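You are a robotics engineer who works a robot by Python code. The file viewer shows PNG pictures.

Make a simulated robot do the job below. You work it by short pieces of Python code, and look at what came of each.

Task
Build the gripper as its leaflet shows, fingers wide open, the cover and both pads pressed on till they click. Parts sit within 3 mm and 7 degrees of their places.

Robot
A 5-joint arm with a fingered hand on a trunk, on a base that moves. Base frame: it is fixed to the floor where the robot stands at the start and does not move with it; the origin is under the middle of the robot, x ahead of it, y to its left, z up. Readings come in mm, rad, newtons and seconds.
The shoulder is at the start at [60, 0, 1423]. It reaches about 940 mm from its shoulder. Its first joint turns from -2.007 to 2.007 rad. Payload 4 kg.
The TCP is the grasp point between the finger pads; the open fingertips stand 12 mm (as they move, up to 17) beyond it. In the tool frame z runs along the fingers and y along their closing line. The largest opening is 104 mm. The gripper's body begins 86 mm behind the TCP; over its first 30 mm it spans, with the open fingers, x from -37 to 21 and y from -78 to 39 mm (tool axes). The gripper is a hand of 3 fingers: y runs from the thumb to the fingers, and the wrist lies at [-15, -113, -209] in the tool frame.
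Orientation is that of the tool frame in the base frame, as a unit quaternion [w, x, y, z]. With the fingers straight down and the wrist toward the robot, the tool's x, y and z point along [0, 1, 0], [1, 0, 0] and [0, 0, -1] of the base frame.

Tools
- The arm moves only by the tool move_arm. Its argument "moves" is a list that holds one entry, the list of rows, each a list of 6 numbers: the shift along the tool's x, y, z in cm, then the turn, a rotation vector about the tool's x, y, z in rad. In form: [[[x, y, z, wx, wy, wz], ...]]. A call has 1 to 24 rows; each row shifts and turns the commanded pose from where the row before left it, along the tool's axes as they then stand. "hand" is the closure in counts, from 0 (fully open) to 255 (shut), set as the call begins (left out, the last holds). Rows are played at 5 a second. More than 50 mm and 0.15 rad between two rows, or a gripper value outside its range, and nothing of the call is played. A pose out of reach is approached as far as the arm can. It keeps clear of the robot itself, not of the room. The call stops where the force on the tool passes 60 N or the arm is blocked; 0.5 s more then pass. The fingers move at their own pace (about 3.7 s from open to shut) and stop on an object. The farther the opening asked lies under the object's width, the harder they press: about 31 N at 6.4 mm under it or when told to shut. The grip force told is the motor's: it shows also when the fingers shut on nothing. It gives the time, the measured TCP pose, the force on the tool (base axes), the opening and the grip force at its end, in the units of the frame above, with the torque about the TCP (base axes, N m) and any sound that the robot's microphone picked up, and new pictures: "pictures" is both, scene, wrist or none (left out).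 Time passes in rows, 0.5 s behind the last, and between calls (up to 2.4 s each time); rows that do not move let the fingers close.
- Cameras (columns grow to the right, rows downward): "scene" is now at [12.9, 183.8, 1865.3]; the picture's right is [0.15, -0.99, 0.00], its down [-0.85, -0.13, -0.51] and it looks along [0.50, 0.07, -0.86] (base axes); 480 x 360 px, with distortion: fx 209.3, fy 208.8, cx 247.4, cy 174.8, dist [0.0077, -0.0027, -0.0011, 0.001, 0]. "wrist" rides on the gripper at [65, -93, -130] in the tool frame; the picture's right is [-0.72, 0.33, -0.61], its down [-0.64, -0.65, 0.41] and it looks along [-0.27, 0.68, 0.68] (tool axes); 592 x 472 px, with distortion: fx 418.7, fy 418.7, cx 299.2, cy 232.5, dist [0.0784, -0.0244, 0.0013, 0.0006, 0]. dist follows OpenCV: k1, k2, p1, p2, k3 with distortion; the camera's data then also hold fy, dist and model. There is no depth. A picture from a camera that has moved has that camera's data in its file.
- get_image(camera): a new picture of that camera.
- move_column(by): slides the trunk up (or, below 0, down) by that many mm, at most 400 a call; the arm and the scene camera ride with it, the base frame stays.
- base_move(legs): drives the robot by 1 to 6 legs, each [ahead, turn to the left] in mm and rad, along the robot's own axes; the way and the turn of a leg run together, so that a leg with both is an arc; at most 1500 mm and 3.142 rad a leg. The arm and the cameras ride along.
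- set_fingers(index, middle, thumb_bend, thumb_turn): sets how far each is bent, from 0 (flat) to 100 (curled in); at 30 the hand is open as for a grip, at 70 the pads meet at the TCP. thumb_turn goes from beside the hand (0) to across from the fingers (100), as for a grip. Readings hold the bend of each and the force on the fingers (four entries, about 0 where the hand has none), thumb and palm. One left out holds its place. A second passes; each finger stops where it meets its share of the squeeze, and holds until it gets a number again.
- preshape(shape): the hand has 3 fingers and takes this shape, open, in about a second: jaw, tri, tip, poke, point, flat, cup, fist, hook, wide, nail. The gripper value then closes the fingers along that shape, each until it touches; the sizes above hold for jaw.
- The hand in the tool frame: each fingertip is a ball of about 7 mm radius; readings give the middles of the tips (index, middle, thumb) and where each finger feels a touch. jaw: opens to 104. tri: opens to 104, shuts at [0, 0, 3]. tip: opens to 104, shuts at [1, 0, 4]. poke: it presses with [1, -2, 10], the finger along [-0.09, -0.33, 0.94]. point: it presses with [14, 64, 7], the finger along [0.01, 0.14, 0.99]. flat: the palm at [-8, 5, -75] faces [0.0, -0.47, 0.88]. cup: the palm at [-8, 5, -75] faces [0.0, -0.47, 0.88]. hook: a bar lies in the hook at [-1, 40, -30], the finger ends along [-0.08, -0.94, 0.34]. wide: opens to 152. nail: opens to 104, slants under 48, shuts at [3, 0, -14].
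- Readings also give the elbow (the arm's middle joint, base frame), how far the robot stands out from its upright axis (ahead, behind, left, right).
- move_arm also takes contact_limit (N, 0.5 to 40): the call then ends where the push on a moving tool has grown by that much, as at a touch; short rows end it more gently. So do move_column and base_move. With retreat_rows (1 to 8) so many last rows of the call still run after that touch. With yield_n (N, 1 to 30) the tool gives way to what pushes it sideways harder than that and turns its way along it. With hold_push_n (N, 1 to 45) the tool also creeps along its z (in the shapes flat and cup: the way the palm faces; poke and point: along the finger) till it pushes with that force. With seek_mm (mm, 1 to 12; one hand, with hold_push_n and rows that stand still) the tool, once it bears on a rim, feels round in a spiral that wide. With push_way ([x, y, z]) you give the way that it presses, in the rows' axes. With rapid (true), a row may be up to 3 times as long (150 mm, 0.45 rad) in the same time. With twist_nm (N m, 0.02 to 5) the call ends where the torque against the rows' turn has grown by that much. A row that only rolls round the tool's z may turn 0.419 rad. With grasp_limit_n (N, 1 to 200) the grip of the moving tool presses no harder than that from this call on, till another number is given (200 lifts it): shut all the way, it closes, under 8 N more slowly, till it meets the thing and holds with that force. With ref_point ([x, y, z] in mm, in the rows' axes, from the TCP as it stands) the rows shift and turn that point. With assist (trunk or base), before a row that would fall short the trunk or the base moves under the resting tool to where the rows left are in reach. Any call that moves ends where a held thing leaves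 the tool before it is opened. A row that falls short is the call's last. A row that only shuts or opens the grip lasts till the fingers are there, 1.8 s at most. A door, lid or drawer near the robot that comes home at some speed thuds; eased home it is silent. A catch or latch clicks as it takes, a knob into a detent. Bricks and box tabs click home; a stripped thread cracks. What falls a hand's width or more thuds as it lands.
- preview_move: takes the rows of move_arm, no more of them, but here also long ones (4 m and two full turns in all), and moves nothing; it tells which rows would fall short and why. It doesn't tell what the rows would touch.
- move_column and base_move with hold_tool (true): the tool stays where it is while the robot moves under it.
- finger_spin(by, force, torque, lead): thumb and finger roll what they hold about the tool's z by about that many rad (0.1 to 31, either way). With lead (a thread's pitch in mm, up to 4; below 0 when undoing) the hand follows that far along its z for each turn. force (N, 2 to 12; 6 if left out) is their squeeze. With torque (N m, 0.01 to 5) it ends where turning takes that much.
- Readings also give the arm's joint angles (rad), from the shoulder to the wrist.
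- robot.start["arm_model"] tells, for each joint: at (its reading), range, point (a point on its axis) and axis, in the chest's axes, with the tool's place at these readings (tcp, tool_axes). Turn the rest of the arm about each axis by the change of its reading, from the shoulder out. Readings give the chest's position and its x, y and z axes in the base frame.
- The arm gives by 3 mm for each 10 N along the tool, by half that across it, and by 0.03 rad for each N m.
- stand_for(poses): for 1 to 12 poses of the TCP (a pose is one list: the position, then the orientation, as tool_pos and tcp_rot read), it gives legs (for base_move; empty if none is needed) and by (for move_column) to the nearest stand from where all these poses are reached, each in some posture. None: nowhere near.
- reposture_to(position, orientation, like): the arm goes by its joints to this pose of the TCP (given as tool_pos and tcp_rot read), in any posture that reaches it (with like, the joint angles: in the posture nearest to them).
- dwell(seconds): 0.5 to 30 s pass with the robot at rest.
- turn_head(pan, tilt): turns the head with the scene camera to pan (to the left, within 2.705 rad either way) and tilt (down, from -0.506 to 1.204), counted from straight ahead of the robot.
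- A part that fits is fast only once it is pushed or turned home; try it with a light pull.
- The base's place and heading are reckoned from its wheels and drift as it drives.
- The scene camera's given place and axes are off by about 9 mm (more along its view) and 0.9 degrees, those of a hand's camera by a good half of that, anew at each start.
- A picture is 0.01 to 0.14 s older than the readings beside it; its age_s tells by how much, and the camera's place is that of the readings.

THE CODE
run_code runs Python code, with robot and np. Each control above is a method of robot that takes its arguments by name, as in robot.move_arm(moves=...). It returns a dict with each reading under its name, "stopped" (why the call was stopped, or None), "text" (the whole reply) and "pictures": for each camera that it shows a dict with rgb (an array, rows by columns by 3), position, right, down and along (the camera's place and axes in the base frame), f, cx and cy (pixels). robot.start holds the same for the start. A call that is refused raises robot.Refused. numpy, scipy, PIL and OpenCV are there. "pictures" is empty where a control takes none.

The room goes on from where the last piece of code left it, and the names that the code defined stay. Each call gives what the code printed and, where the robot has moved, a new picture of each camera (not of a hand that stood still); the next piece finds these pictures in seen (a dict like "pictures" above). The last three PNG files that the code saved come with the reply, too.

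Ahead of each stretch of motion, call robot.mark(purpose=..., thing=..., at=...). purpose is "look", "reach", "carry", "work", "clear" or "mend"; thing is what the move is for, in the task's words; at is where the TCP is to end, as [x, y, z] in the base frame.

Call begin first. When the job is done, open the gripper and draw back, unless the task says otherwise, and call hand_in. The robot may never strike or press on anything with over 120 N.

Request:
begin()

```text
The code runs in /workdir/runs/start0.
t: 0.0
tool_pos: [279.5, 191.4, 752.6]
tcp_rot: [0.17, 0.408, 0.777, 0.448]
ft_force: [-0.4, -0.1, -1.1]
wrist_torque: [0.0, 0.04, 0.05]
grip_width: 103.7
grasp_force: 0.1
shape: jaw
bend: [30.0, 30.0, 30.0, 97.0]
finger forces: [0.0, 0.1, 0.0, 0.0, 0.0, 0.0]
fingertips: [[4.9, 58.5, 3.1], [-11.6, 58.4, 3.2], [-0.4, -58.1, 1.9]]
joint angles: [-0.653, 2.59, 0.0, 0.92, 0.0, -2.011, 0.103]
elbow: [179.7, 92.5, 1113.8]
trunk travel left (down, up): [-936.0, 54.0]
robot x, y, heading: [-0.0, -3.6, 0.003]
stands out: [329.0, 286.0, 326.0, 326.0]
chest position: [1.1, -0.7, 1422.4]
chest axes: [[1.0, 0.0, 0.0], [0.0, 1.0, -0.0001], [0.0, 0.0001, 1.0]]
head pan, tilt: [0.147, 1.038]
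at 0 s; pictures: scene, wrist
```

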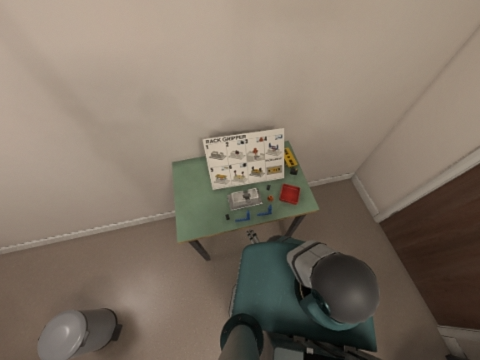

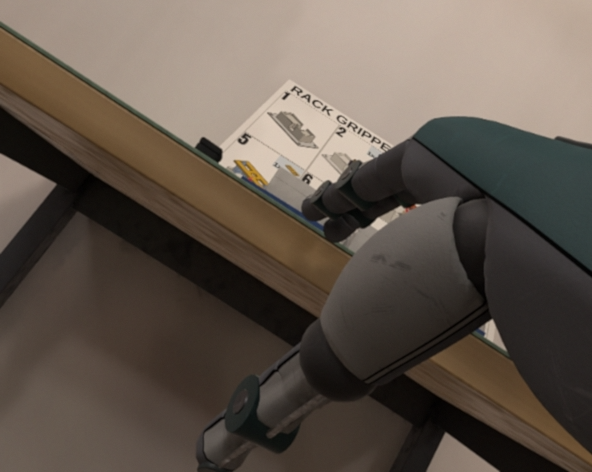

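```python
import json
s=robot.start
for k,v in s.items():
    if k not in('pictures',): print(k, v)
for c,p in s['pictures'].items():
    print(c,{k:(v if k!='rgb' else v.shape) for k,v in p.items()})
from PIL import Image
im=Image.fromarray(s['pictures']['scene']['rgb'])
im.crop((160,110,340,260)).resize((1260,1050),Image.LANCZOS).save('a.png')
print([m for m in dir(robot) if not m.startswith('_')])
```

```text
stopped None
text t: 0.0
tool_pos: [279.5, 191.4, 752.6]
tcp_rot: [0.17, 0.408, 0.777, 0.448]
ft_force: [-0.4, -0.1, -1.1]
wrist_torque: [0.0, 0.04, 0.05]
grip_width: 103.7
grasp_force: 0.1
shape: jaw
bend: [30.0, 30.0, 30.0, 97.0]
finger forces: [0.0, 0.1, 0.0, 0.0, 0.0, 0.0]
fingertips: [[4.9, 58.5, 3.1], [-11.6, 58.4, 3.2], [-0.4, -58.1, 1.9]]
joint angles: [-0.653, 2.59, 0.0, 0.92, 0.0, -2.011, 0.103]
elbow: [179.7, 92.5, 1113.8]
trunk travel left (down, up): [-936.0, 54.0]
robot x, y, heading: [-0.0, -3.6, 0.003]
stands out: [329.0, 286.0, 326.0, 326.0]
chest position: [1.1, -0.7, 1422.4]
chest axes: [[1.0, 0.0, 0.0], [0.0, 1.0, -0.0001], [0.0, 0.0001, 1.0]]
head pan, tilt: [0.147, 1.038]
t 0.0
tool_pos [279.5, 191.4, 752.6]
tcp_rot [0.17, 0.408, 0.777, 0.448]
ft_force [-0.4, -0.1, -1.1]
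wrist_torque [0.0, 0.04, 0.05]
grip_width 103.7
grasp_force 0.1
shape jaw
bend [30.0, 30.0, 30.0, 97.0]
finger forces [0.0, 0.1, 0.0, 0.0, 0.0, 0.0]
fingertips [[4.9, 58.5, 3.1], [-11.6, 58.4, 3.2], [-0.4, -58.1, 1.9]]
joint angles [-0.653, 2.59, 0.0, 0.92, 0.0, -2.011, 0.103]
elbow [179.7, 92.5, 1113.8]
trunk travel left (down, up) [-936.0, 54.0]
robot x, y, heading [-0.0, -3.6, 0.003]
stands out [329.0, 286.0, 326.0, 326.0]
chest position [1.1, -0.7, 1422.4]
chest axes [[1.0, 0.0, 0.0], [0.0, 1.0, -0.0001], [0.0, 0.0001, 1.0]]
head pan, tilt [0.147, 1.038]
arm_model {'at': [-0.6531, 2.59024, 0.0, 0.91926, 0.0, -2.0101, 0.10297], 'range': [[-1.95477, 1.95477], [-0.31416, 2.70526], [0.0, 0.0], [0.03491, 2.56563], [0.0, 0.0], [-2.00713, 2.00713], [-3.00197, 3.00197]], 'point': [[60.0, -0.2, -99.9], [60.0, -0.2, 0.1], [102.4, 32.2, -86.7], [175.9, 88.5, -308.6], [171.2, 84.9, -427.9], [102.3, 32.3, -652.9], [157.7, 74.7, -647.9]], 'axis': [[0.0, 0.0001, -1.0], [-0.6076, 0.7942, 0.0001], [0.0, 0.0, 0.0], [-0.6076, 0.7942, 0.0001], [0.0, 0.0, 0.0], [-0.6076, 0.7942, 0.0001], [0.7922, 0.6061, 0.0713]], 'slides': [False, False, False, False, False, False, False], 'tcp': [279.3, 191.2, -669.6], 'tool_axes': [[-0.6102, 0.7856, 0.1027], [0.4817, 0.265, 0.8353], [0.629, 0.5591, -0.5401]]}
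scene {'position': array([  12.9,  183.8, 1865.3]), 'right': array([ 1.453e-01, -9.894e-01,  1.000e-04]), 'down': array([-0.8528, -0.1253, -0.5071]), 'along': array([ 0.5017,  0.0736, -0.8619]), 'f': 209.3, 'cx': 247.4, 'cy': 174.8, 'fy': 208.8, 'dist': array([ 0.0077, -0.0027, -0.0011,  0.001 ,  0.    ]), 'model': 'radial', 'age_s': 0.017, 'rgb': (360, 480, 3)}
wrist {'position': array([112.8, 145.4, 752.5]), 'right': array([ 0.2118, -0.8214,  0.5296]), 'down': array([ 0.3303, -0.4497, -0.8298]), 'along': array([0.9198, 0.3507, 0.176 ]), 'f': 418.7, 'cx': 299.2, 'cy': 232.5, 'fy': 418.7, 'dist': array([ 0.0784, -0.0244,  0.0013,  0.0006,  0.    ]), 'model': 'radial', 'age_s': 0.032, 'rgb': (472, 592, 3)}
['Refused', 'start']
at 0 s; pictures: a.png
```

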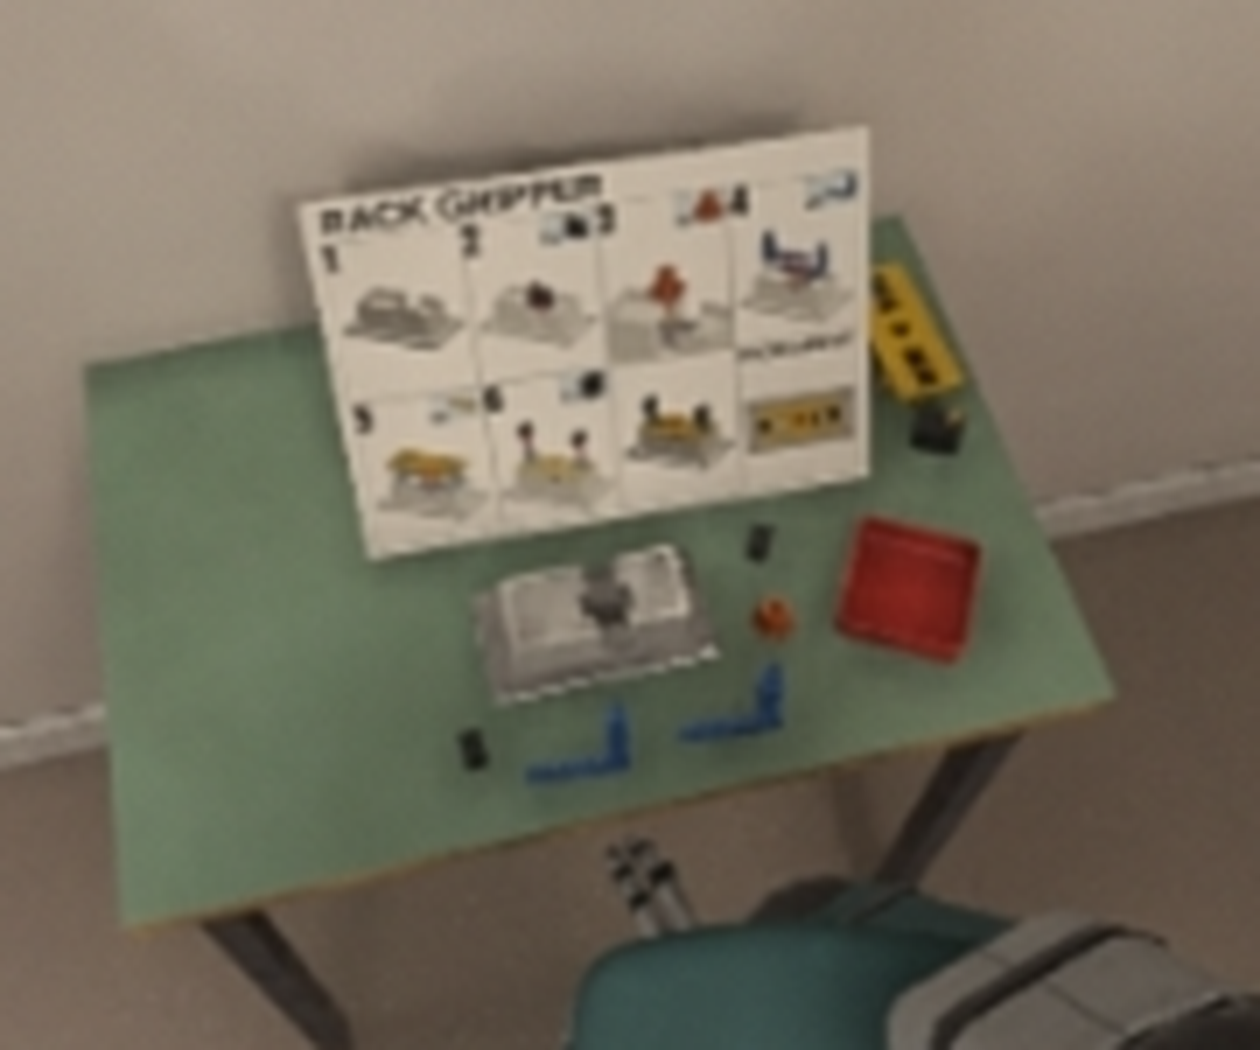

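```python
import cv2
from scipy.spatial.transform import Rotation as Rot
from scipy.optimize import least_squares
np.set_printoptions(precision=3,suppress=True,linewidth=150)
def Kof(p): return np.array([[p['f'],0,p['cx']],[0,p.get('fy',p['f']),p['cy']],[0,0,1.]])
def Rc(p): return np.array([p['right'],p['down'],p['along']]).T
def ray(p,uv):
    q=cv2.undistortPoints(np.array([[uv]],float),Kof(p),np.array(p['dist']))[0,0]
    d=Rc(p)@np.array([q[0],q[1],1]); return np.array(p['position'],float),d/np.linalg.norm(d)
def onz(p,uv,z):
    o,d=ray(p,uv); return o+d*(z-o[2])/d[2]
def proj(p,X):
    X=np.atleast_2d(np.array(X,float)); Y=(X-p['position'])@Rc(p)
    return cv2.projectPoints(Y,np.zeros(3),np.zeros(3),Kof(p),np.array(p['dist']))[0][:,0]
def tri(obs):
    A=np.zeros((3,3));b=np.zeros(3)
    for p,uv in obs:
        o,d=ray(p,uv);M=np.eye(3)-np.outer(d,d);A+=M;b+=M@o
    X=np.linalg.solve(A,b)
    return X,[float(np.round(np.linalg.norm(proj(p,X)[0]-uv),1)) for p,uv in obs]
def q2R(q): return Rot.from_quat([q[1],q[2],q[3],q[0]]).as_matrix()
def R2q(R):
    q=Rot.from_matrix(R).as_quat(); return [q[3],q[0],q[1],q[2]]
S0=s['pictures']['scene'];W0=s['pictures']['wrist']
print(tri([(S0,(202.3,138.6)),(W0,(290,80))]))
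print(tri([(S0,(227.5,217)),(W0,(209,149))]))
for z in (780,800,820):
    print(z,[onz(S0,uv,z) for uv in [(177.5,242),(319,209),(288.5,140.5),(172,162)]])
Image.fromarray(W0['rgb']).crop((180,60,460,280)).resize((1260,990),Image.LANCZOS).save('a.png')
```

```text
(array([ 650.62 ,  503.126, 1065.927]), [0.2, 0.6])
(array([356.472, 335.24 , 821.245]), [0.7, 5.0])
780 [array([201.887, 568.959, 780.   ]), array([ 485.768, -143.293,  780.   ]), array([946.74 ,  44.663, 780.   ]), array([667.905, 755.463, 780.   ])]
800 [array([198.404, 561.861, 800.   ]), array([ 477.054, -137.265,  800.   ]), array([929.531,  47.227, 800.   ]), array([655.835, 744.928, 800.   ])]
820 [array([194.921, 554.764, 820.   ]), array([ 468.34 , -131.238,  820.   ]), array([912.322,  49.791, 820.   ]), array([643.764, 734.394, 820.   ])]
at 0 s; pictures: a.png
```

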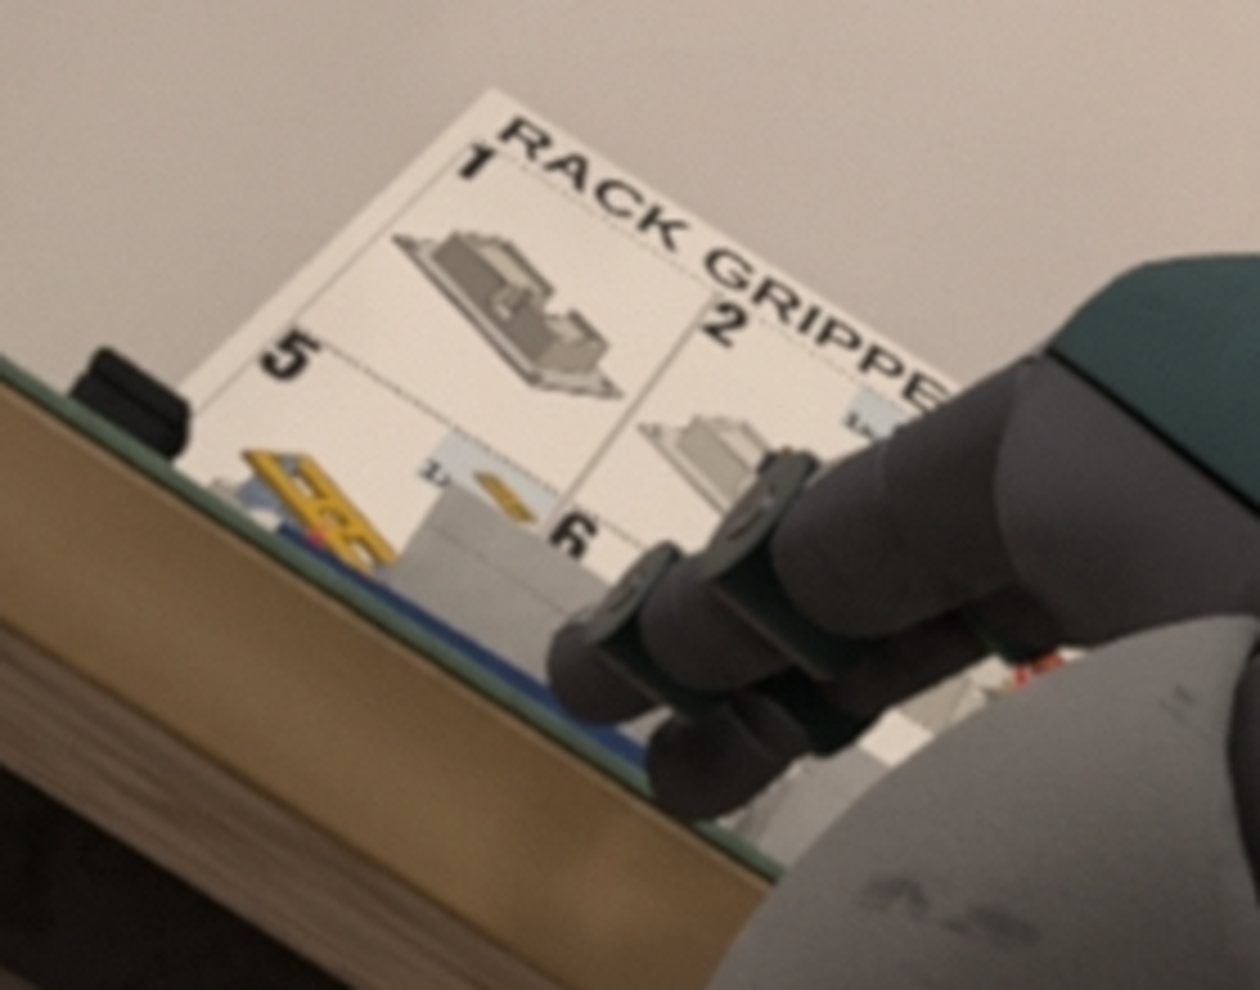

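```python
AM=s['arm_model']
AT=np.array(AM['at']);PT=np.array(AM['point']);AX=np.array(AM['axis']);RG=np.array(AM['range'])
JI=[0,1,3,5,6]
def T(R=np.eye(3),p=(0,0,0)):
    M=np.eye(4);M[:3,:3]=R;M[:3,3]=p;return M
R0=np.array(AM['tool_axes']).T
u,_,vt=np.linalg.svd(R0);R0=u@vt
def fkc(q5,pts=False):
    M=np.eye(4);P=[]
    for j,q in zip(JI,q5):
        a=AX[j]/np.linalg.norm(AX[j]);R=Rot.from_rotvec(a*(q-AT[j])).as_matrix()
        P.append((M@np.r_[PT[j],1])[:3])
        M=M@T(R,PT[j]-R@PT[j])
    M=M@T(R0,AM['tcp'])
    return (M,P) if pts else M
def chestT(r): 
    R=np.array(r['chest axes']).T;u,_,vt=np.linalg.svd(R)
    return T(u@vt,r['chest position'])
def toolT(r): return T(q2R(r['tcp_rot']),r['tool_pos'])
def q5of(r): return np.array(r['joint angles'])[JI]
print(chestT(s)@fkc(q5of(s)));print(toolT(s))
def Rz(a): return Rot.from_rotvec([0,0,a]).as_matrix()
def Ry(a): return Rot.from_rotvec([0,a,0]).as_matrix()
def Rx(a): return Rot.from_rotvec([a,0,0]).as_matrix()
RD=np.array([[0,1,0],[1,0,0],[0,0,-1.]]).T
for q in ([0,0,0,0,0],[0,np.pi/2,0,0,0],[0,np.pi/2,np.pi/2,0,0]):
    M,P=fkc(q,True);print(q,'\n',M,np.array(P))
Tc=np.linalg.inv(toolT(s))@T(Rc(W0),W0['position']);print(Tc)
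im.resize((1440,1080),Image.LANCZOS).save('a.png')
```

```text
[[ -0.61    0.481   0.629 280.346]
 [  0.786   0.265   0.559 190.356]
 [  0.103   0.835  -0.54  752.958]
 [  0.      0.      0.      1.   ]]
[[ -0.609   0.482   0.63  279.5  ]
 [  0.787   0.266   0.558 191.4  ]
 [  0.101   0.835  -0.541 752.6  ]
 [  0.      0.      0.      1.   ]]
[0, 0, 0, 0, 0] 
 [[  0.     -0.799   0.602  95.339]
 [  1.     -0.     -0.     14.831]
 [  0.      0.602   0.799 929.408]
 [  0.      0.      0.      1.   ]] [[ 60.     -0.2   -99.9  ]
 [ 60.006  -0.202   0.1  ]
 [ 97.416  -0.251 339.506]
 [ 60.012  -0.241 694.075]
 [ 60.006  -0.236 764.017]]
[0, 1.5707963267948966, 0, 0, 0] 
 [[  0.      0.602   0.799 989.313]
 [  1.     -0.      0.     14.913]
 [  0.      0.799  -0.602 -35.231]
 [  0.      0.      0.      1.   ]] [[ 60.     -0.2   -99.9  ]
 [ 60.006  -0.202   0.1  ]
 [399.412  -0.217 -37.31 ]
 [753.981  -0.184   0.094]
 [823.923  -0.173   0.1  ]]
[0, 1.5707963267948966, 1.5707963267948966, 0, 0] 
 [[   0.       0.799   -0.602  401.49 ]
 [   1.      -0.       0.      15.007]
 [   0.      -0.602   -0.799 -627.208]
 [   0.       0.       0.       1.   ]] [[  60.      -0.2    -99.9  ]
 [  60.006   -0.202    0.1  ]
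 [ 399.412   -0.217  -37.31 ]
 [ 436.816   -0.125 -391.878]
 [ 436.823   -0.103 -461.821]]
[[  -0.721   -0.639   -0.267   65.363]
 [   0.326   -0.653    0.683  -92.615]
 [  -0.611    0.406    0.68  -130.595]
 [   0.       0.       0.       1.   ]]
at 0 s; pictures: a.png
```

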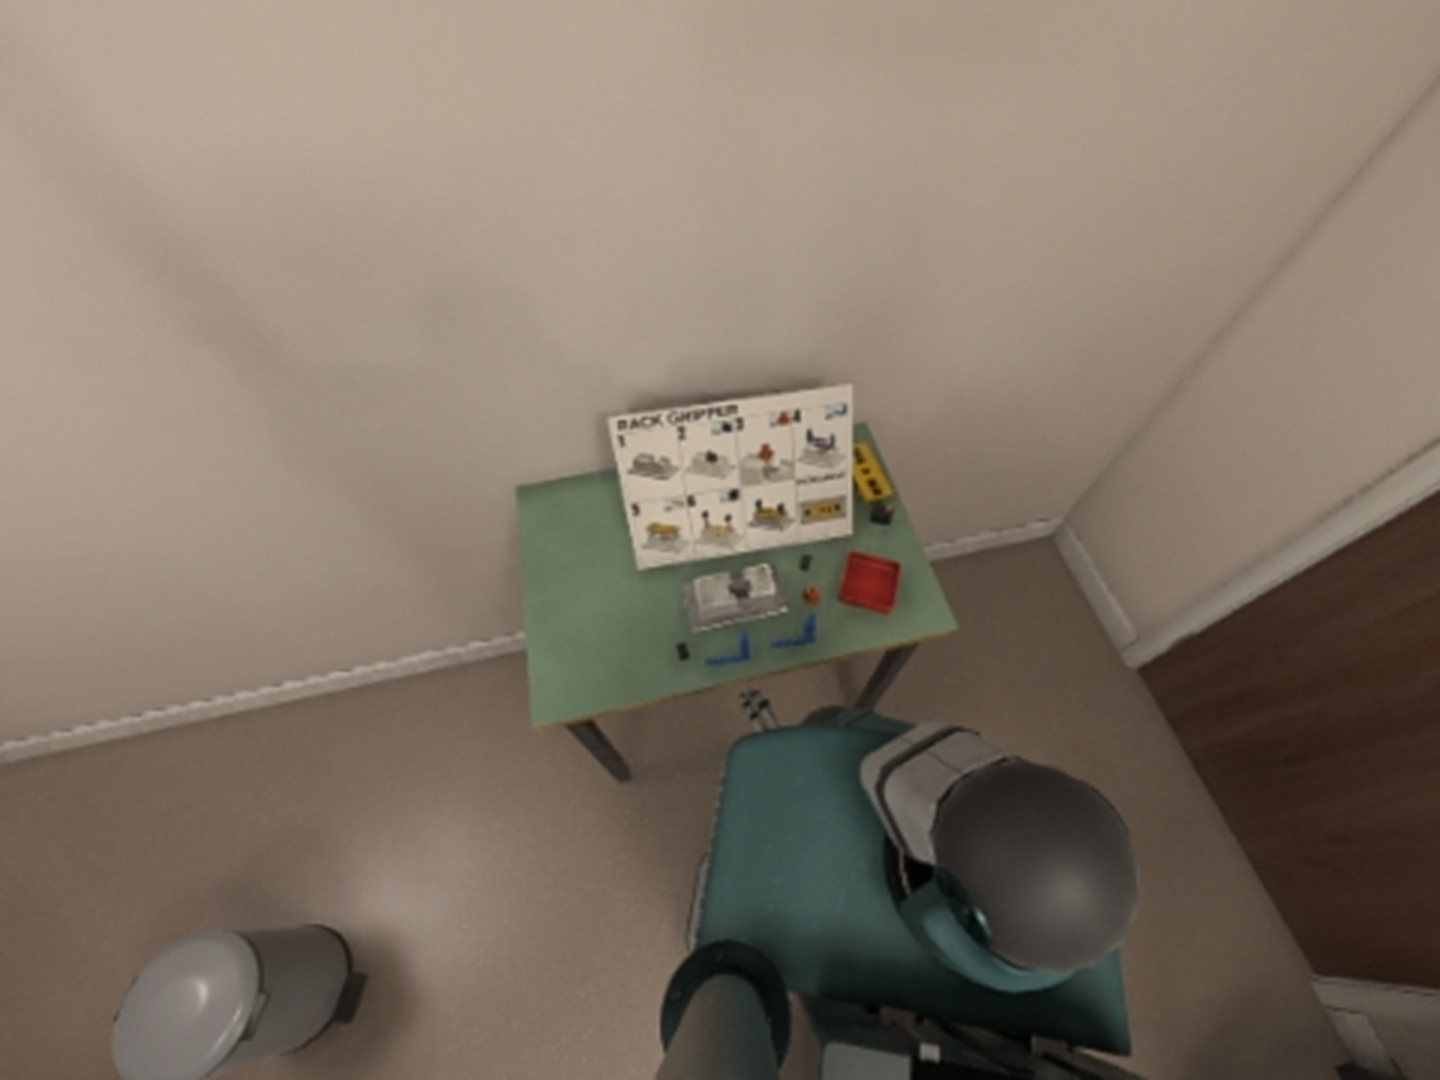

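```python
def grab(cam,n=6):
    ps=[robot.get_image(camera=cam)['pictures'][cam] for i in range(n)]
    p=dict(ps[-1]);p['rgb']=np.clip(np.mean([q['rgb'].astype(float) for q in ps],0)+.5,0,255).astype(np.uint8);return p
S1=grab('scene',8)
def rect(p,z,c,ang,half=(400,400),sc=1.5,grid=50,name=None,gain=1.0):
    # image up = direction ang ; c centre
    R=Rz(ang)[:2,:2]
    H=int(2*half[0]*sc);W=int(2*half[1]*sc)
    a=half[0]-(np.arange(H)+.5)/sc;b=half[1]-(np.arange(W)+.5)/sc
    A,B=np.meshgrid(a,b,indexing='ij')
    X=np.c_[np.c_[A.ravel(),B.ravel()]@R.T+c[:2],np.full(A.size,z)]
    Y=(X-p['position'])@Rc(p);x=Y[:,0]/Y[:,2];y=Y[:,1]/Y[:,2];k=p['dist'];r2=x*x+y*y;g=1+k[0]*r2+k[1]*r2*r2
    xd=x*g+2*k[2]*x*y+k[3]*(r2+2*x*x);yd=y*g+k[2]*(r2+2*y*y)+2*k[3]*x*y
    U=xd*p['f']+p['cx'];V=yd*p['fy']+p['cy'];U[(Y[:,2]<=0)|(r2>2.5)]=-10
    out=cv2.remap(p['rgb'],U.reshape(H,W).astype(np.float32),V.reshape(H,W).astype(np.float32),cv2.INTER_CUBIC)
    if gain!=1: out=(255*(out/255.)**(1/gain)).astype(np.uint8)
    if grid:
        o2=out.copy()
        for v in np.arange(-(half[0]//grid)*grid,half[0]+1,grid):
            r=int((half[0]-v)*sc);cv2.line(o2,(0,r),(W,r),(255,255,0),1);cv2.putText(out,'%g'%v,(2,r-2),0,.45,(255,255,0),1);cv2.putText(o2,'%g'%v,(2,r-2),0,.45,(255,255,0),1)
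        for v in np.arange(-(half[1]//grid)*grid,half[1]+1,grid):
            r=int((half[1]-v)*sc);cv2.line(o2,(r,0),(r,H),(255,255,0),1);cv2.putText(out,'%g'%v,(r+2,12),0,.45,(255,255,0),1);cv2.putText(o2,'%g'%v,(r+2,12),0,.45,(255,255,0),1)
        out=cv2.addWeighted(out,.75,o2,.25,0)
    if name: Image.fromarray(out).save(name)
    return out
rect(S1,815,np.array([0,0.])+Rz(.379)[:2,:2]@[630,0],.379,(300,450),1.6,name='a.png')
# table height from the front edge in the wrist picture
for z in (790,800,810,820,830):
    a,b=onz(S1,(177.5,241.5),z),onz(S1,(319,208.7),z);d=(b-a)/np.linalg.norm(b-a);n=np.array([-d[1],d[0],0])
    print(z,[(onz(W0,uv,z)-a)@n for uv in [(0,21),(180,139),(335,245),(520,352)]])
print(robot.get_image(camera='wrist')['text'])
```

```text
790 [np.float64(-66.73705934638062), np.float64(-63.43582345597224), np.float64(-51.80652187400699), np.float64(-71.812166971982)]
800 [np.float64(-17.923968755964157), np.float64(-13.742403294780217), np.float64(0.9880453757091152), np.float64(-24.35243841505928)]
810 [np.float64(30.889121834452254), np.float64(35.95101686641174), np.float64(53.78261262542511), np.float64(23.107290141863363)]
820 [np.float64(79.70221242486868), np.float64(85.64443702760373), np.float64(106.57717987514116), np.float64(70.56701869878614)]
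830 [np.float64(128.51530301528513), np.float64(135.3378571887957), np.float64(159.37174712485722), np.float64(118.02674725570878)]
taken
at 0 s; pictures: a.png
```

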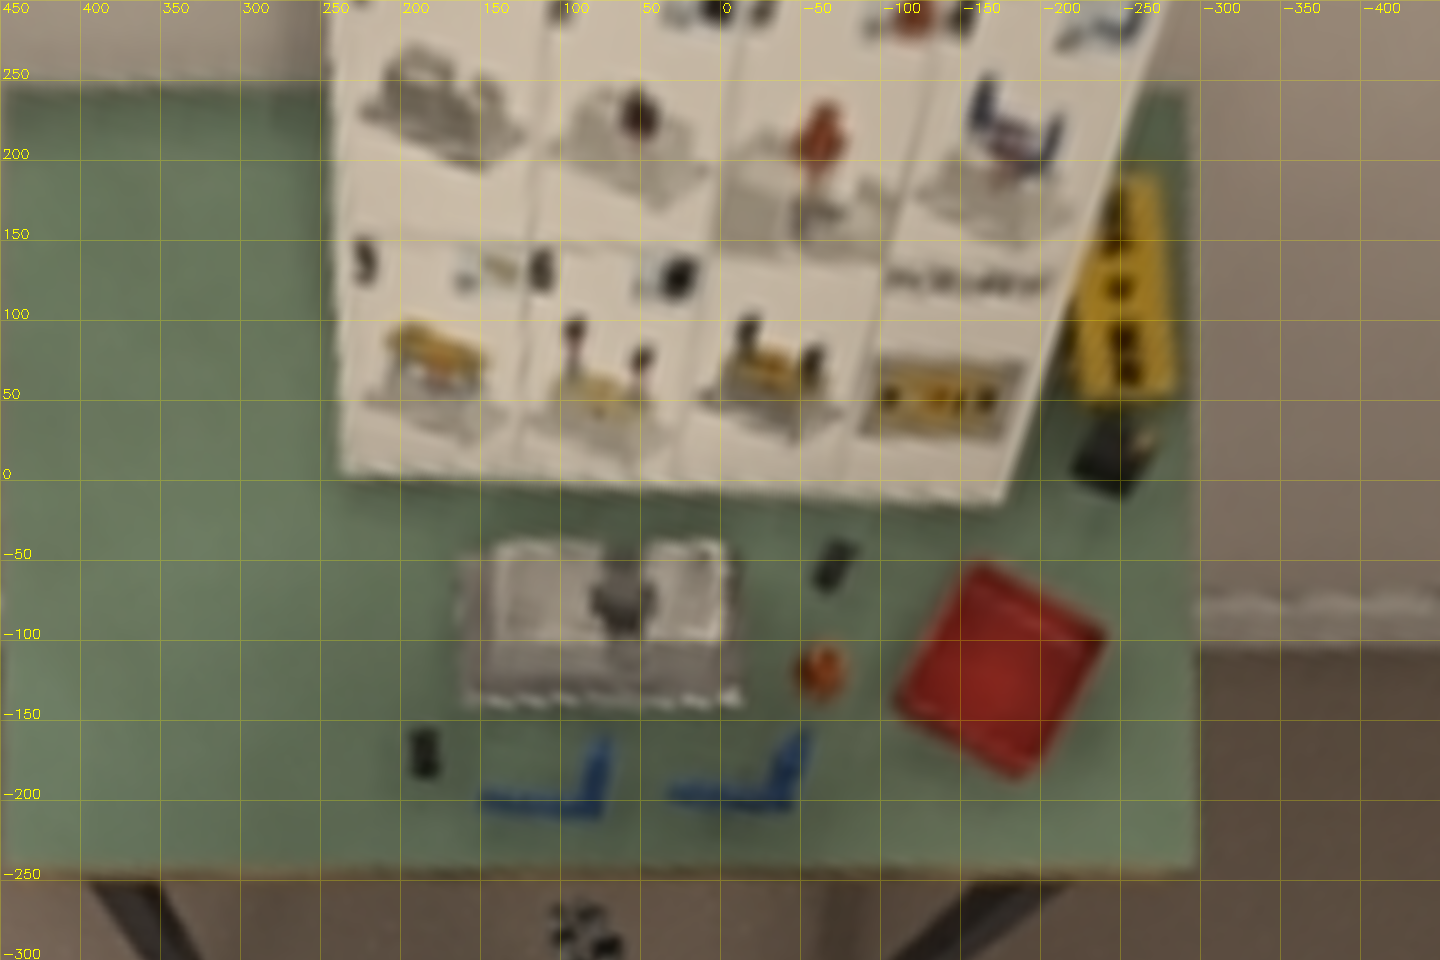

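```python
ANG=.379;O=np.r_[Rz(ANG)[:2,:2]@[630,0],0];TT=T(Rz(ANG),O);TTi=np.linalg.inv(TT)
def toT(X): return (np.array(X,float)-O)@Rz(ANG)
def frT(X): return np.array(X,float)@Rz(ANG).T+O
for n,uv in [('corner',(352,179)),('rwall',(376,222)),('door',(478,358)),('bwall',(310,186)),('bwallL',(0,255)),('legL',(208,260)),('legR',(287,236)),('bin',(118,330))]:
    print(n,toT(onz(S1,uv,0)))
print('base',toT([0,0,0]))
mask=np.zeros((472,592),np.uint8)
cv2.fillPoly(mask,[np.array([(592,135),(430,115),(300,195),(325,240),(350,262),(320,320),(230,380),(192,472),(250,472),(330,400),(400,385),(470,340),(592,450)])],1)
def camof(M):
    C=M@Tc;p=dict(W0);p.update(position=C[:3,3],right=C[:3,0],down=C[:3,1],along=C[:3,2]);return p
leaf=frT([(10,238,803),(160,227,1066),(140,-190,1066),(-10,-178,803)])
hous=frT([(-140,160,803),(-45,160,803),(-45,-12,803),(-140,-12,803)])
others=frT([(-200,150,803),(-200,80,803),(-195,30,803),(-195,-40,803),(-170,185,803),(-55,-70,803),(-120,-60,803),(10,-245,803),(55,-250,803),(190,-240,803)])
def sim(M):
    p=camof(M);img=np.full((472,592,3),200,np.uint8)
    cv2.polylines(img,[proj(p,leaf).astype(np.int32)],True,(255,0,0),2);cv2.polylines(img,[proj(p,hous).astype(np.int32)],True,(0,0,0),2)
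    for u in proj(p,others): 
        if abs(u).max()<2000: cv2.circle(img,tuple(int(x) for x in u),4,(0,0,255),-1)
    img[mask>0]//=2;return img
L1=np.hypot(37.41,339.41);A1=np.arctan2(37.41,339.41);L2=np.hypot(37.4,354.57);A2=-np.arctan2(37.4,354.57)
def ikw(az,r,z,pitch,roll):
    # wrist at radial r, height z from the shoulder
    d=np.hypot(r,z);th=np.arctan2(r,z)
    al=np.arccos((L1*L1+d*d-L2*L2)/(2*L1*d));be=np.arccos((L2*L2+d*d-L1*L1)/(2*L2*d))
    q2=th-al-A1;q3=th+be-A2-q2
    return np.array([-az,q2,q3,pitch-q2-q3,roll])
C0=chestT(s)
ims=[]
for az,r,z,pi_,ro in [(.379,220,-330,2.5,0),(.2,220,-330,2.3,0),(.1,240,-330,2.3,0.3),(.3,240,-350,2.3,.6),(.379,240,-350,2.4,1.0),(.379,240,-350,2.4,1.4)]:
    q=ikw(az,r,z,pi_,ro);M=C0@fkc(q);print(q,toT(M[:3,3]),toT((M@Tc)[:3,3]));ims.append(sim(M))
Image.fromarray(np.vstack([np.hstack(ims[:3]),np.hstack(ims[3:])])).save('a.png')
```

```text
corner [  222.403 -1112.73      0.   ]
rwall [ -239.285 -1109.517     0.   ]
door [-1255.123 -1273.751     0.   ]
bwall [ 245.752 -667.194    0.   ]
bwallL [ 232.297 2121.553    0.   ]
legL [-210.539  423.119    0.   ]
legR [-173.63  -282.108    0.   ]
bin [-530.231 1117.594    0.   ]
base [-630.   -0.    0.]
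[-0.379  1.446  2.148 -1.094  0.   ] [-241.028   -8.299  882.823] [-333.084   57.073 1013.808]
[-0.2    1.446  2.148 -1.294  0.   ] [-204.86   -74.769  909.36 ] [-307.607   10.257 1019.445]
[-0.1    1.426  2.108 -1.235  0.3  ] [-186.044 -108.553  913.861] [-268.726  -21.323 1038.197]
[-0.3    1.485  2.05  -1.235  0.6  ] [-170.521  -22.801  900.311] [-258.365   35.657 1037.318]
[-0.379  1.485  2.05  -1.135  1.   ] [-179.324   14.483  894.644] [-244.995   45.911 1051.502]
[-0.379  1.485  2.05  -1.135  1.4  ] [-168.077   13.981  904.944] [-228.07    20.532 1067.003]
at 0 s; pictures: a.png
```

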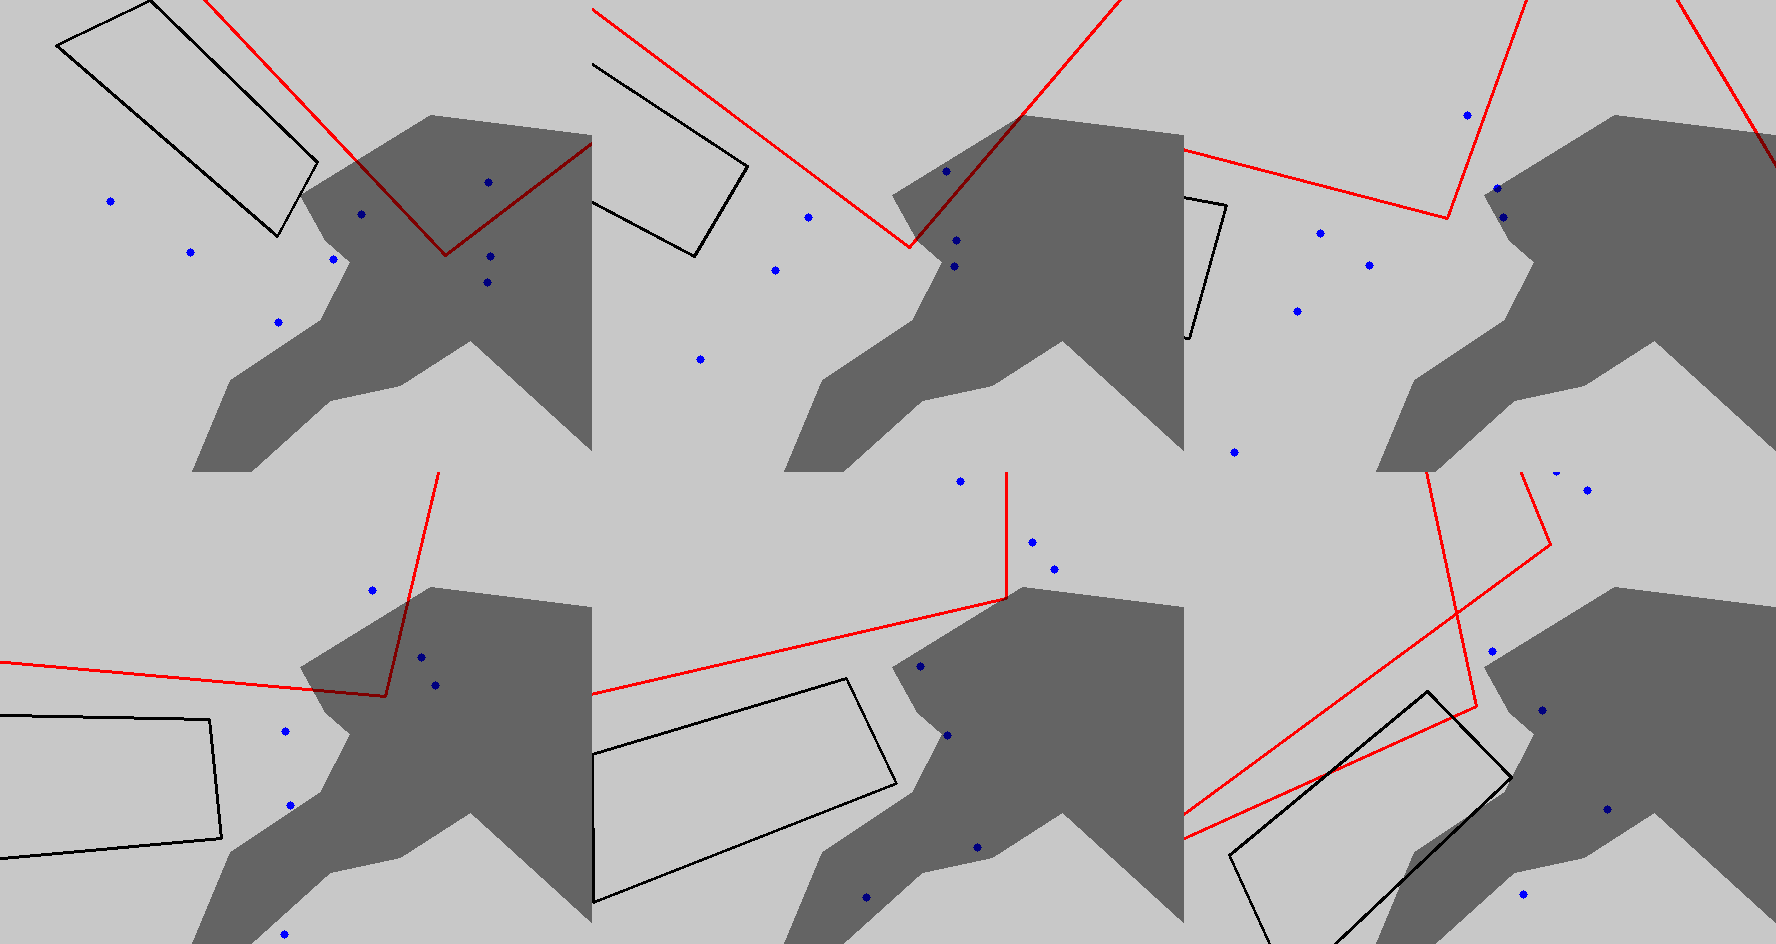

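```python
ims=[]
for az,r,z,pi_,ro in [(.3,200,-330,1.8,0.6),(.25,220,-330,1.75,0.6),(.2,240,-330,1.8,0.5),(.3,240,-330,1.9,.8),(.379,240,-330,1.9,1.2),(.379,240,-330,1.95,1.4)]:
    q=ikw(az,r,z,pi_,ro);M=C0@fkc(q);print(q,toT(M[:3,3]),toT((M@Tc)[:3,3]));ims.append(sim(M))
Image.fromarray(np.vstack([np.hstack(ims[:3]),np.hstack(ims[3:])])).save('a.png')
```

```text
[-0.3    1.469  2.186 -1.855  0.6  ] [-147.839  -24.6   1018.93 ] [-289.913   38.154 1094.969]
[-0.25   1.446  2.148 -1.844  0.6  ] [-125.227  -48.887 1030.242] [-267.574   21.355 1098.859]
[-0.2    1.426  2.108 -1.735  0.5  ] [-111.816  -76.279 1015.882] [-247.428    4.31  1086.73 ]
[-0.3    1.426  2.108 -1.635  0.8  ] [-113.924  -23.822 1003.365] [-245.393   28.949 1102.542]
[-0.379  1.426  2.108 -1.635  1.2  ] [-110.463   14.992 1017.603] [-241.648   34.372 1128.598]
[-0.379  1.426  2.108 -1.585  1.4  ] [-111.671   13.977 1013.606] [-236.181   20.531 1133.436]
at 0 s; pictures: a.png
```

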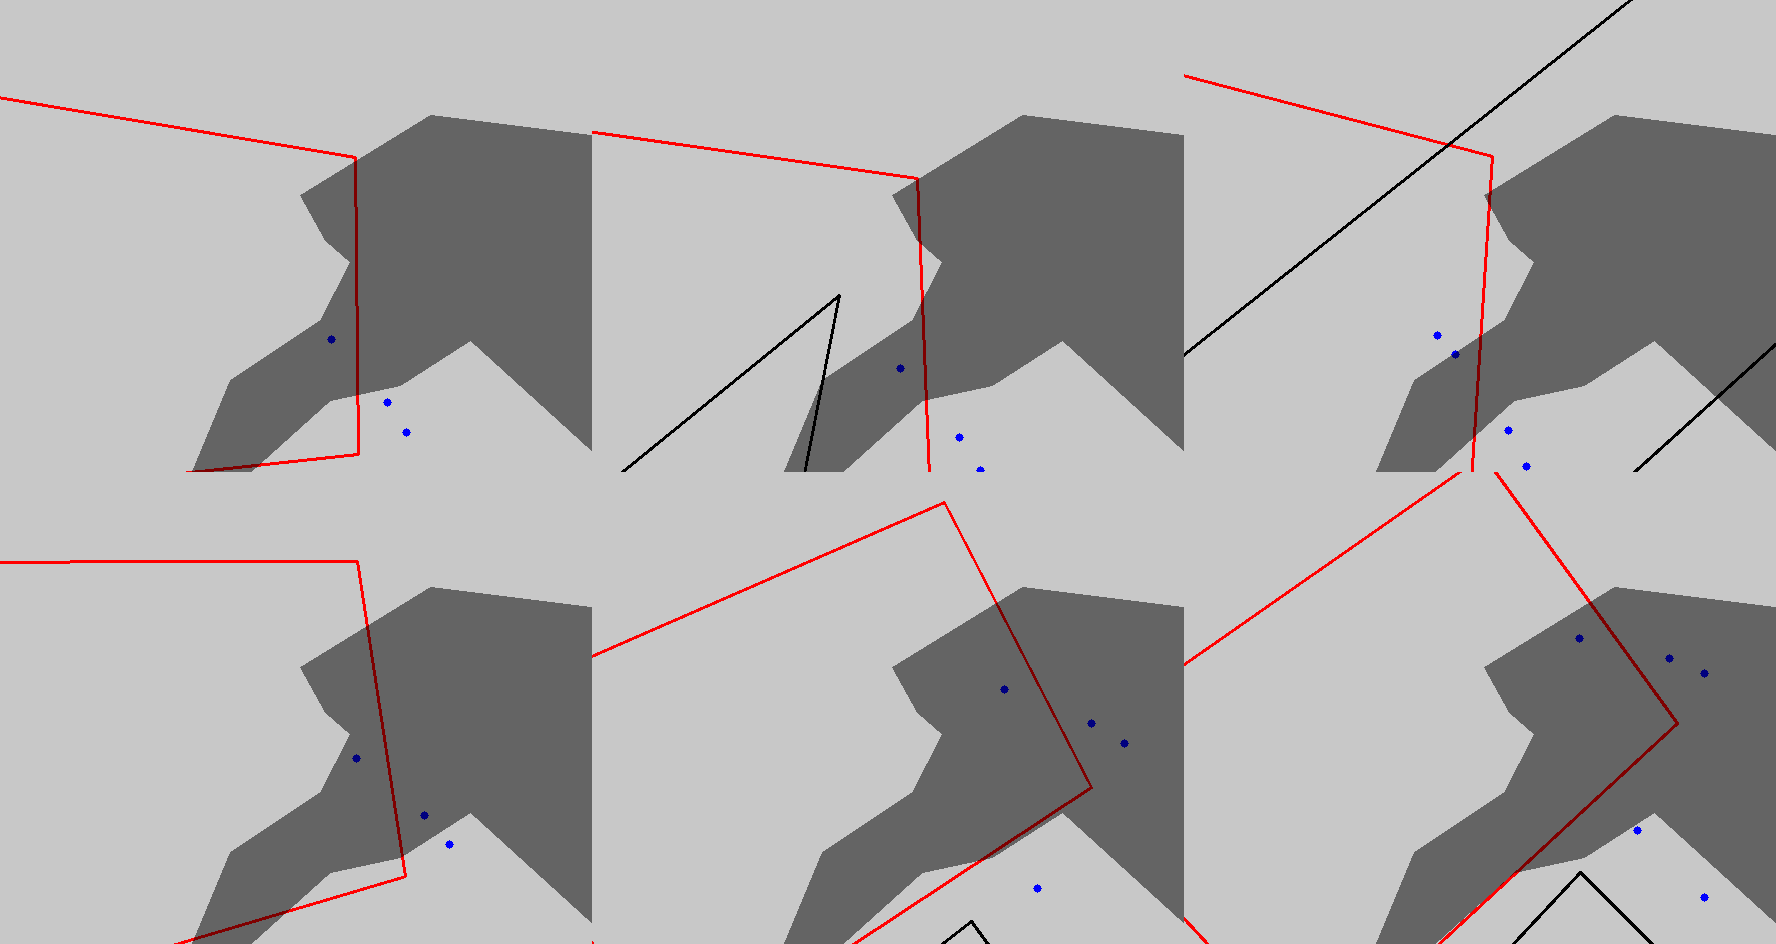

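```python
rng=np.random.default_rng(0)
g=np.array([(i,j) for i in np.linspace(0.02,.98,9) for j in np.linspace(0.02,.88,6)])
LP=np.array([(leaf[0]*(1-i)+leaf[3]*i)*(1-j)+(leaf[1]*(1-i)+leaf[2]*i)*j for i,j in g])
def vis(M,X):
    p=camof(M);Y=(X-p['position'])@Rc(p);u=proj(p,X)
    ok=(Y[:,2]>0.6*np.linalg.norm(Y,axis=1))&(u[:,0]>3)&(u[:,0]<589)&(u[:,1]>3)&(u[:,1]<469)
    ui=np.clip(u,0,[591,471]).astype(int);return ok&(mask[ui[:,1],ui[:,0]]==0),u
res=[]
for i in range(6000):
    x=rng.uniform([-.1,120,-380,1.6,-.3],[.6,300,-250,2.3,1.2]);q=ikw(*x)
    if abs(q[3])>1.98 or q[2]>2.5: continue
    M=C0@fkc(q);v,u=vis(M,LP)
    if v.mean()>.9: res.append((v.mean(),cv2.contourArea(cv2.convexHull(u.astype(np.float32))),x))
res.sort(key=lambda r:(-r[0],-r[1]))
ims=[]
for r in res[:6]:
    M=C0@fkc(ikw(*r[2]));print(r,toT(M[:3,3]));ims.append(sim(M))
Image.fromarray(np.vstack([np.hstack(ims[:3]),np.hstack(ims[3:])])).save('a.png')
```

```text
Traceback (most recent call last):
  File "code7", line 19, in <module>
    Image.fromarray(np.vstack([np.hstack(ims[:3]),np.hstack(ims[3:])])).save('a.png')
                               ~~~~~~~~~^^^^^^^^^
ValueError: need at least one array to concatenate
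at 0 s; pictures: none, as the robot has not moved
```

```python
res=[]
g=np.array([(i,j) for i in np.linspace(0.05,.98,9) for j in np.linspace(0.05,.85,6)])
LP=np.array([(leaf[0]*(1-i)+leaf[3]*i)*(1-j)+(leaf[1]*(1-i)+leaf[2]*i)*j for i,j in g])
for i in range(12000):
    x=rng.uniform([0,80,-450,1.6,-.5],[.8,300,-250,2.4,1.6]);q=ikw(*x)
    if abs(q[3])>1.98 or q[2]>2.5: continue
    M=C0@fkc(q);v,u=vis(M,LP)
    if M[2,3]<900: continue
    if v.mean()>.7: res.append((v.mean(),cv2.contourArea(cv2.convexHull(u.astype(np.float32))),x))
res.sort(key=lambda r:(-r[0],-r[1]))
ims=[]
for r in res[:6]:
    M=C0@fkc(ikw(*r[2]));print(r,toT(M[:3,3]));ims.append(sim(M))
Image.fromarray(np.vstack([np.hstack(ims[:3]),np.hstack(ims[3:])])).save('a.png')
```

```text
(np.float64(0.9074074074074074), 72844.78249270892, array([   0.474,  104.83 , -295.519,    2.016,    1.507])) [-255.741   43.262 1037.139]
(np.float64(0.8888888888888888), 83481.87148636855, array([   0.404,  105.974, -369.184,    1.966,    0.688])) [-258.149   18.6    946.408]
(np.float64(0.8703703703703703), 89596.68063396926, array([   0.438,  128.22 , -397.068,    1.858,    1.328])) [-220.745   35.4    964.724]
(np.float64(0.8703703703703703), 78412.04193625647, array([   0.376,   88.094, -291.054,    2.069,    1.196])) [-278.13    14.126 1019.909]
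(np.float64(0.8518518518518519), 98864.71078674136, array([   0.415,  194.504, -259.174,    2.14 ,    1.599])) [-173.71    25.983 1050.   ]
(np.float64(0.8518518518518519), 97146.1308548967, array([   0.404,  142.936, -395.477,    1.848,    1.435])) [-202.56    22.911  972.3  ]
at 0 s; pictures: a.png
```

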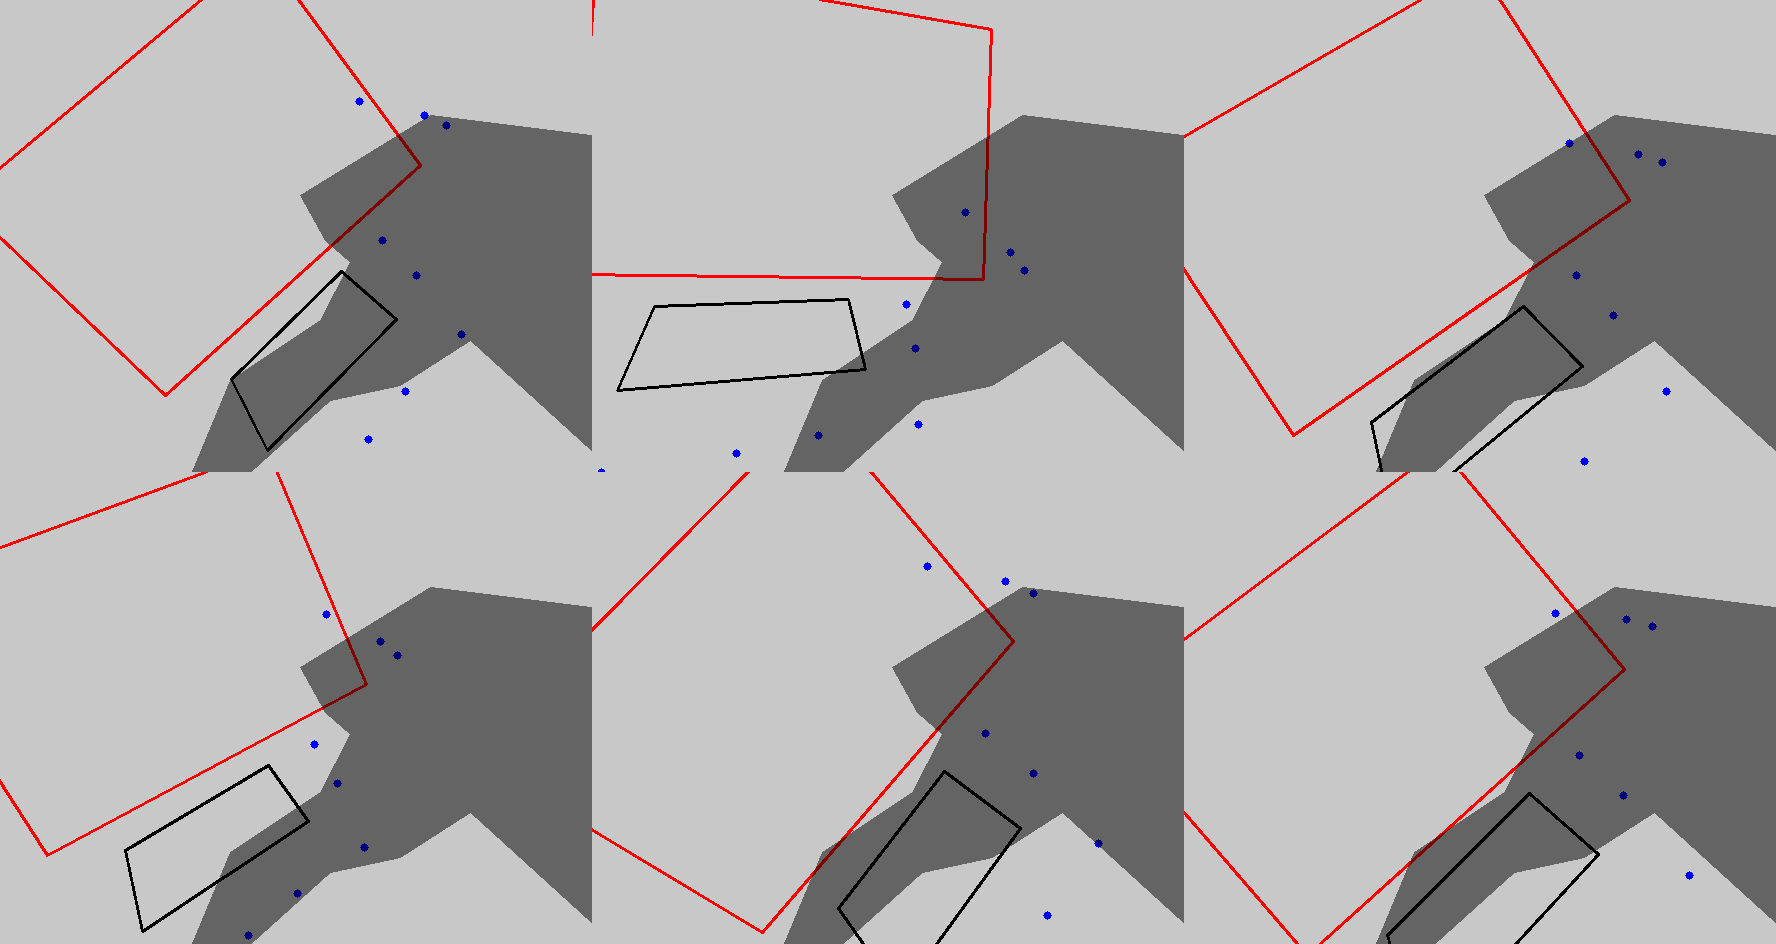

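```python
from scipy.interpolate import PchipInterpolator
last=s; LOG=[]
def rows_from(M0,Ms):
    rows=[];A=M0
    for B in Ms:
        D=np.linalg.inv(A)@B;rows.append([float(x) for x in np.r_[D[:3,3]/10,Rot.from_matrix(D[:3,:3]).as_rotvec()]]);A=B
    return rows
def resample(Ms,dmax=40,amax=.13,ease=True):
    c=[0]
    for A,B in zip(Ms[:-1],Ms[1:]):
        D=np.linalg.inv(A)@B;c.append(c[-1]+max(np.linalg.norm(D[:3,3])/dmax,Rot.from_matrix(D[:3,:3]).magnitude()/amax)+1e-9)
    n=max(1,int(np.ceil(c[-1]+(1 if ease and c[-1]>1.5 else 0))))
    w=np.ones(n)
    if ease and n>2: w[0]=w[-1]=.5
    t=np.cumsum(w)/w.sum()*c[-1];out=[]
    for x in t:
        k=min(max(np.searchsorted(c,x),1),len(c)-1);f=np.clip((x-c[k-1])/(c[k]-c[k-1]),0,1);A,B=Ms[k-1],Ms[k]
        out.append(T(A[:3,:3]@Rot.from_rotvec(f*Rot.from_matrix(A[:3,:3].T@B[:3,:3]).as_rotvec()).as_matrix(),A[:3,3]*(1-f)+B[:3,3]*f))
    return out
def wof(q):
    a=q[1]+A1;b=q[1]+q[2]+A2
    return np.array([-q[0],L1*np.sin(a)+L2*np.sin(b),L1*np.cos(a)+L2*np.cos(b),q[1]+q[2]+q[3],q[4]])
def wpath(ws,ts=None,r=None,n=120):
    r=r or last
    W=np.array([wof(q5of(r))]+list(ws));ts=np.arange(len(W)) if ts is None else np.array(ts)
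    f=PchipInterpolator(ts,W);C=chestT(r)
    return [C@fkc(ikw(*f(t))) for t in np.linspace(0,ts[-1],n)],[ikw(*f(t)) for t in np.linspace(0,ts[-1],n)]
HP=np.array([[6,66,5],[-11,66,5],[0,-66,5],[0,74,-30],[0,60,-70]])
print(wof(q5of(s)))
Ms,qs=wpath([(.6,40,-580,1.78,.2),(.52,50,-470,1.95,.35),(.40,120,-369,1.966,.6)])
for M,q in list(zip(Ms,qs))[::8]:
    H=toT(HP@M[:3,:3].T+M[:3,3]);print(q,H[:,0],H[:,2])
rows=rows_from(toolT(s),resample(Ms));print(len(rows))
print(robot.preview_move(moves=[rows])['text'])
```

```text
[   0.653   53.203 -652.925    1.499    0.103]
[-0.653  2.59   0.92  -2.011  0.103] [-260.829 -256.134 -331.151 -282.51  -321.803] [806.017 804.272 695.116 830.979 840.876]
[-0.644  2.547  1.015 -1.997  0.118] [-262.528 -258.091 -340.315 -282.589 -321.217] [799.789 797.778 693.949 826.207 838.778]
[-0.635  2.502  1.11  -1.986  0.136] [-264.413 -260.282 -349.001 -282.883 -320.743] [796.29  793.982 695.668 823.932 838.955]
[-0.624  2.456  1.206 -1.977  0.156] [-266.223 -262.446 -356.885 -283.179 -320.21 ] [795.585 792.957 700.19  824.222 841.447]
[-0.612  2.409  1.3   -1.972  0.178] [-267.669 -264.289 -363.637 -283.235 -319.422] [797.713 794.746 707.398 827.125 846.284]
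[-0.599  2.36   1.392 -1.97   0.201] [-268.443 -265.496 -368.919 -282.783 -318.159] [802.688 799.368 717.153 832.666 853.475]
[-0.586  2.306  1.489 -1.969  0.226] [-268.599 -266.139 -373.207 -281.764 -316.294] [810.502 806.816 729.861 840.932 863.287]
[-0.571  2.248  1.592 -1.97   0.253] [-268.303 -266.398 -376.722 -280.33  -313.97 ] [821.18  817.106 745.647 851.958 875.785]
[-0.555  2.187  1.694 -1.972  0.284] [-267.315 -266.016 -378.839 -278.406 -311.239] [834.722 830.233 763.984 865.673 890.732]
[-0.537  2.127  1.79  -1.98   0.317] [-265.221 -264.551 -378.831 -275.745 -308.002] [851.074 846.13  784.253 881.972 907.869]
[-0.518  2.071  1.876 -1.996  0.353] [-261.519 -261.463 -375.939 -272.006 -304.078] [870.139 864.678 805.796 900.712 926.911]
[-0.498  2.01   1.953 -2.007  0.394] [-253.694 -254.274 -368.103 -264.488 -296.612] [890.297 884.243 827.81  920.341 946.538]
[-0.475  1.94   2.022 -2.003  0.441] [-240.927 -242.199 -354.871 -252.176 -284.417] [910.408 903.693 850.018 939.79  965.905]
[-0.45   1.863  2.084 -1.984  0.493] [-224.362 -226.364 -337.287 -236.231 -268.662] [930.475 923.047 872.446 959.056 985.001]
[-0.424  1.779  2.138 -1.952  0.548] [-205.171 -207.921 -316.436 -217.833 -250.532] [ 950.502  942.322  895.117  978.139 1003.82 ]
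9
would fall short: row 2, 3, 4, 5, 6, 7, 8, 9 (row 2: the arm would meet the robot's body; short by 12.0 mm and 0.122 rad; another posture of the arm reaches the last pose; with assist the robot looks for a place from which the rows are in reach)
fingertips at the last pose, as now bent (base frame): [[406.0, 158.0, 967.0], [409.0, 144.0, 958.0], [298.0, 164.0, 921.0]]
at 0 s; pictures: scene, wrist
```

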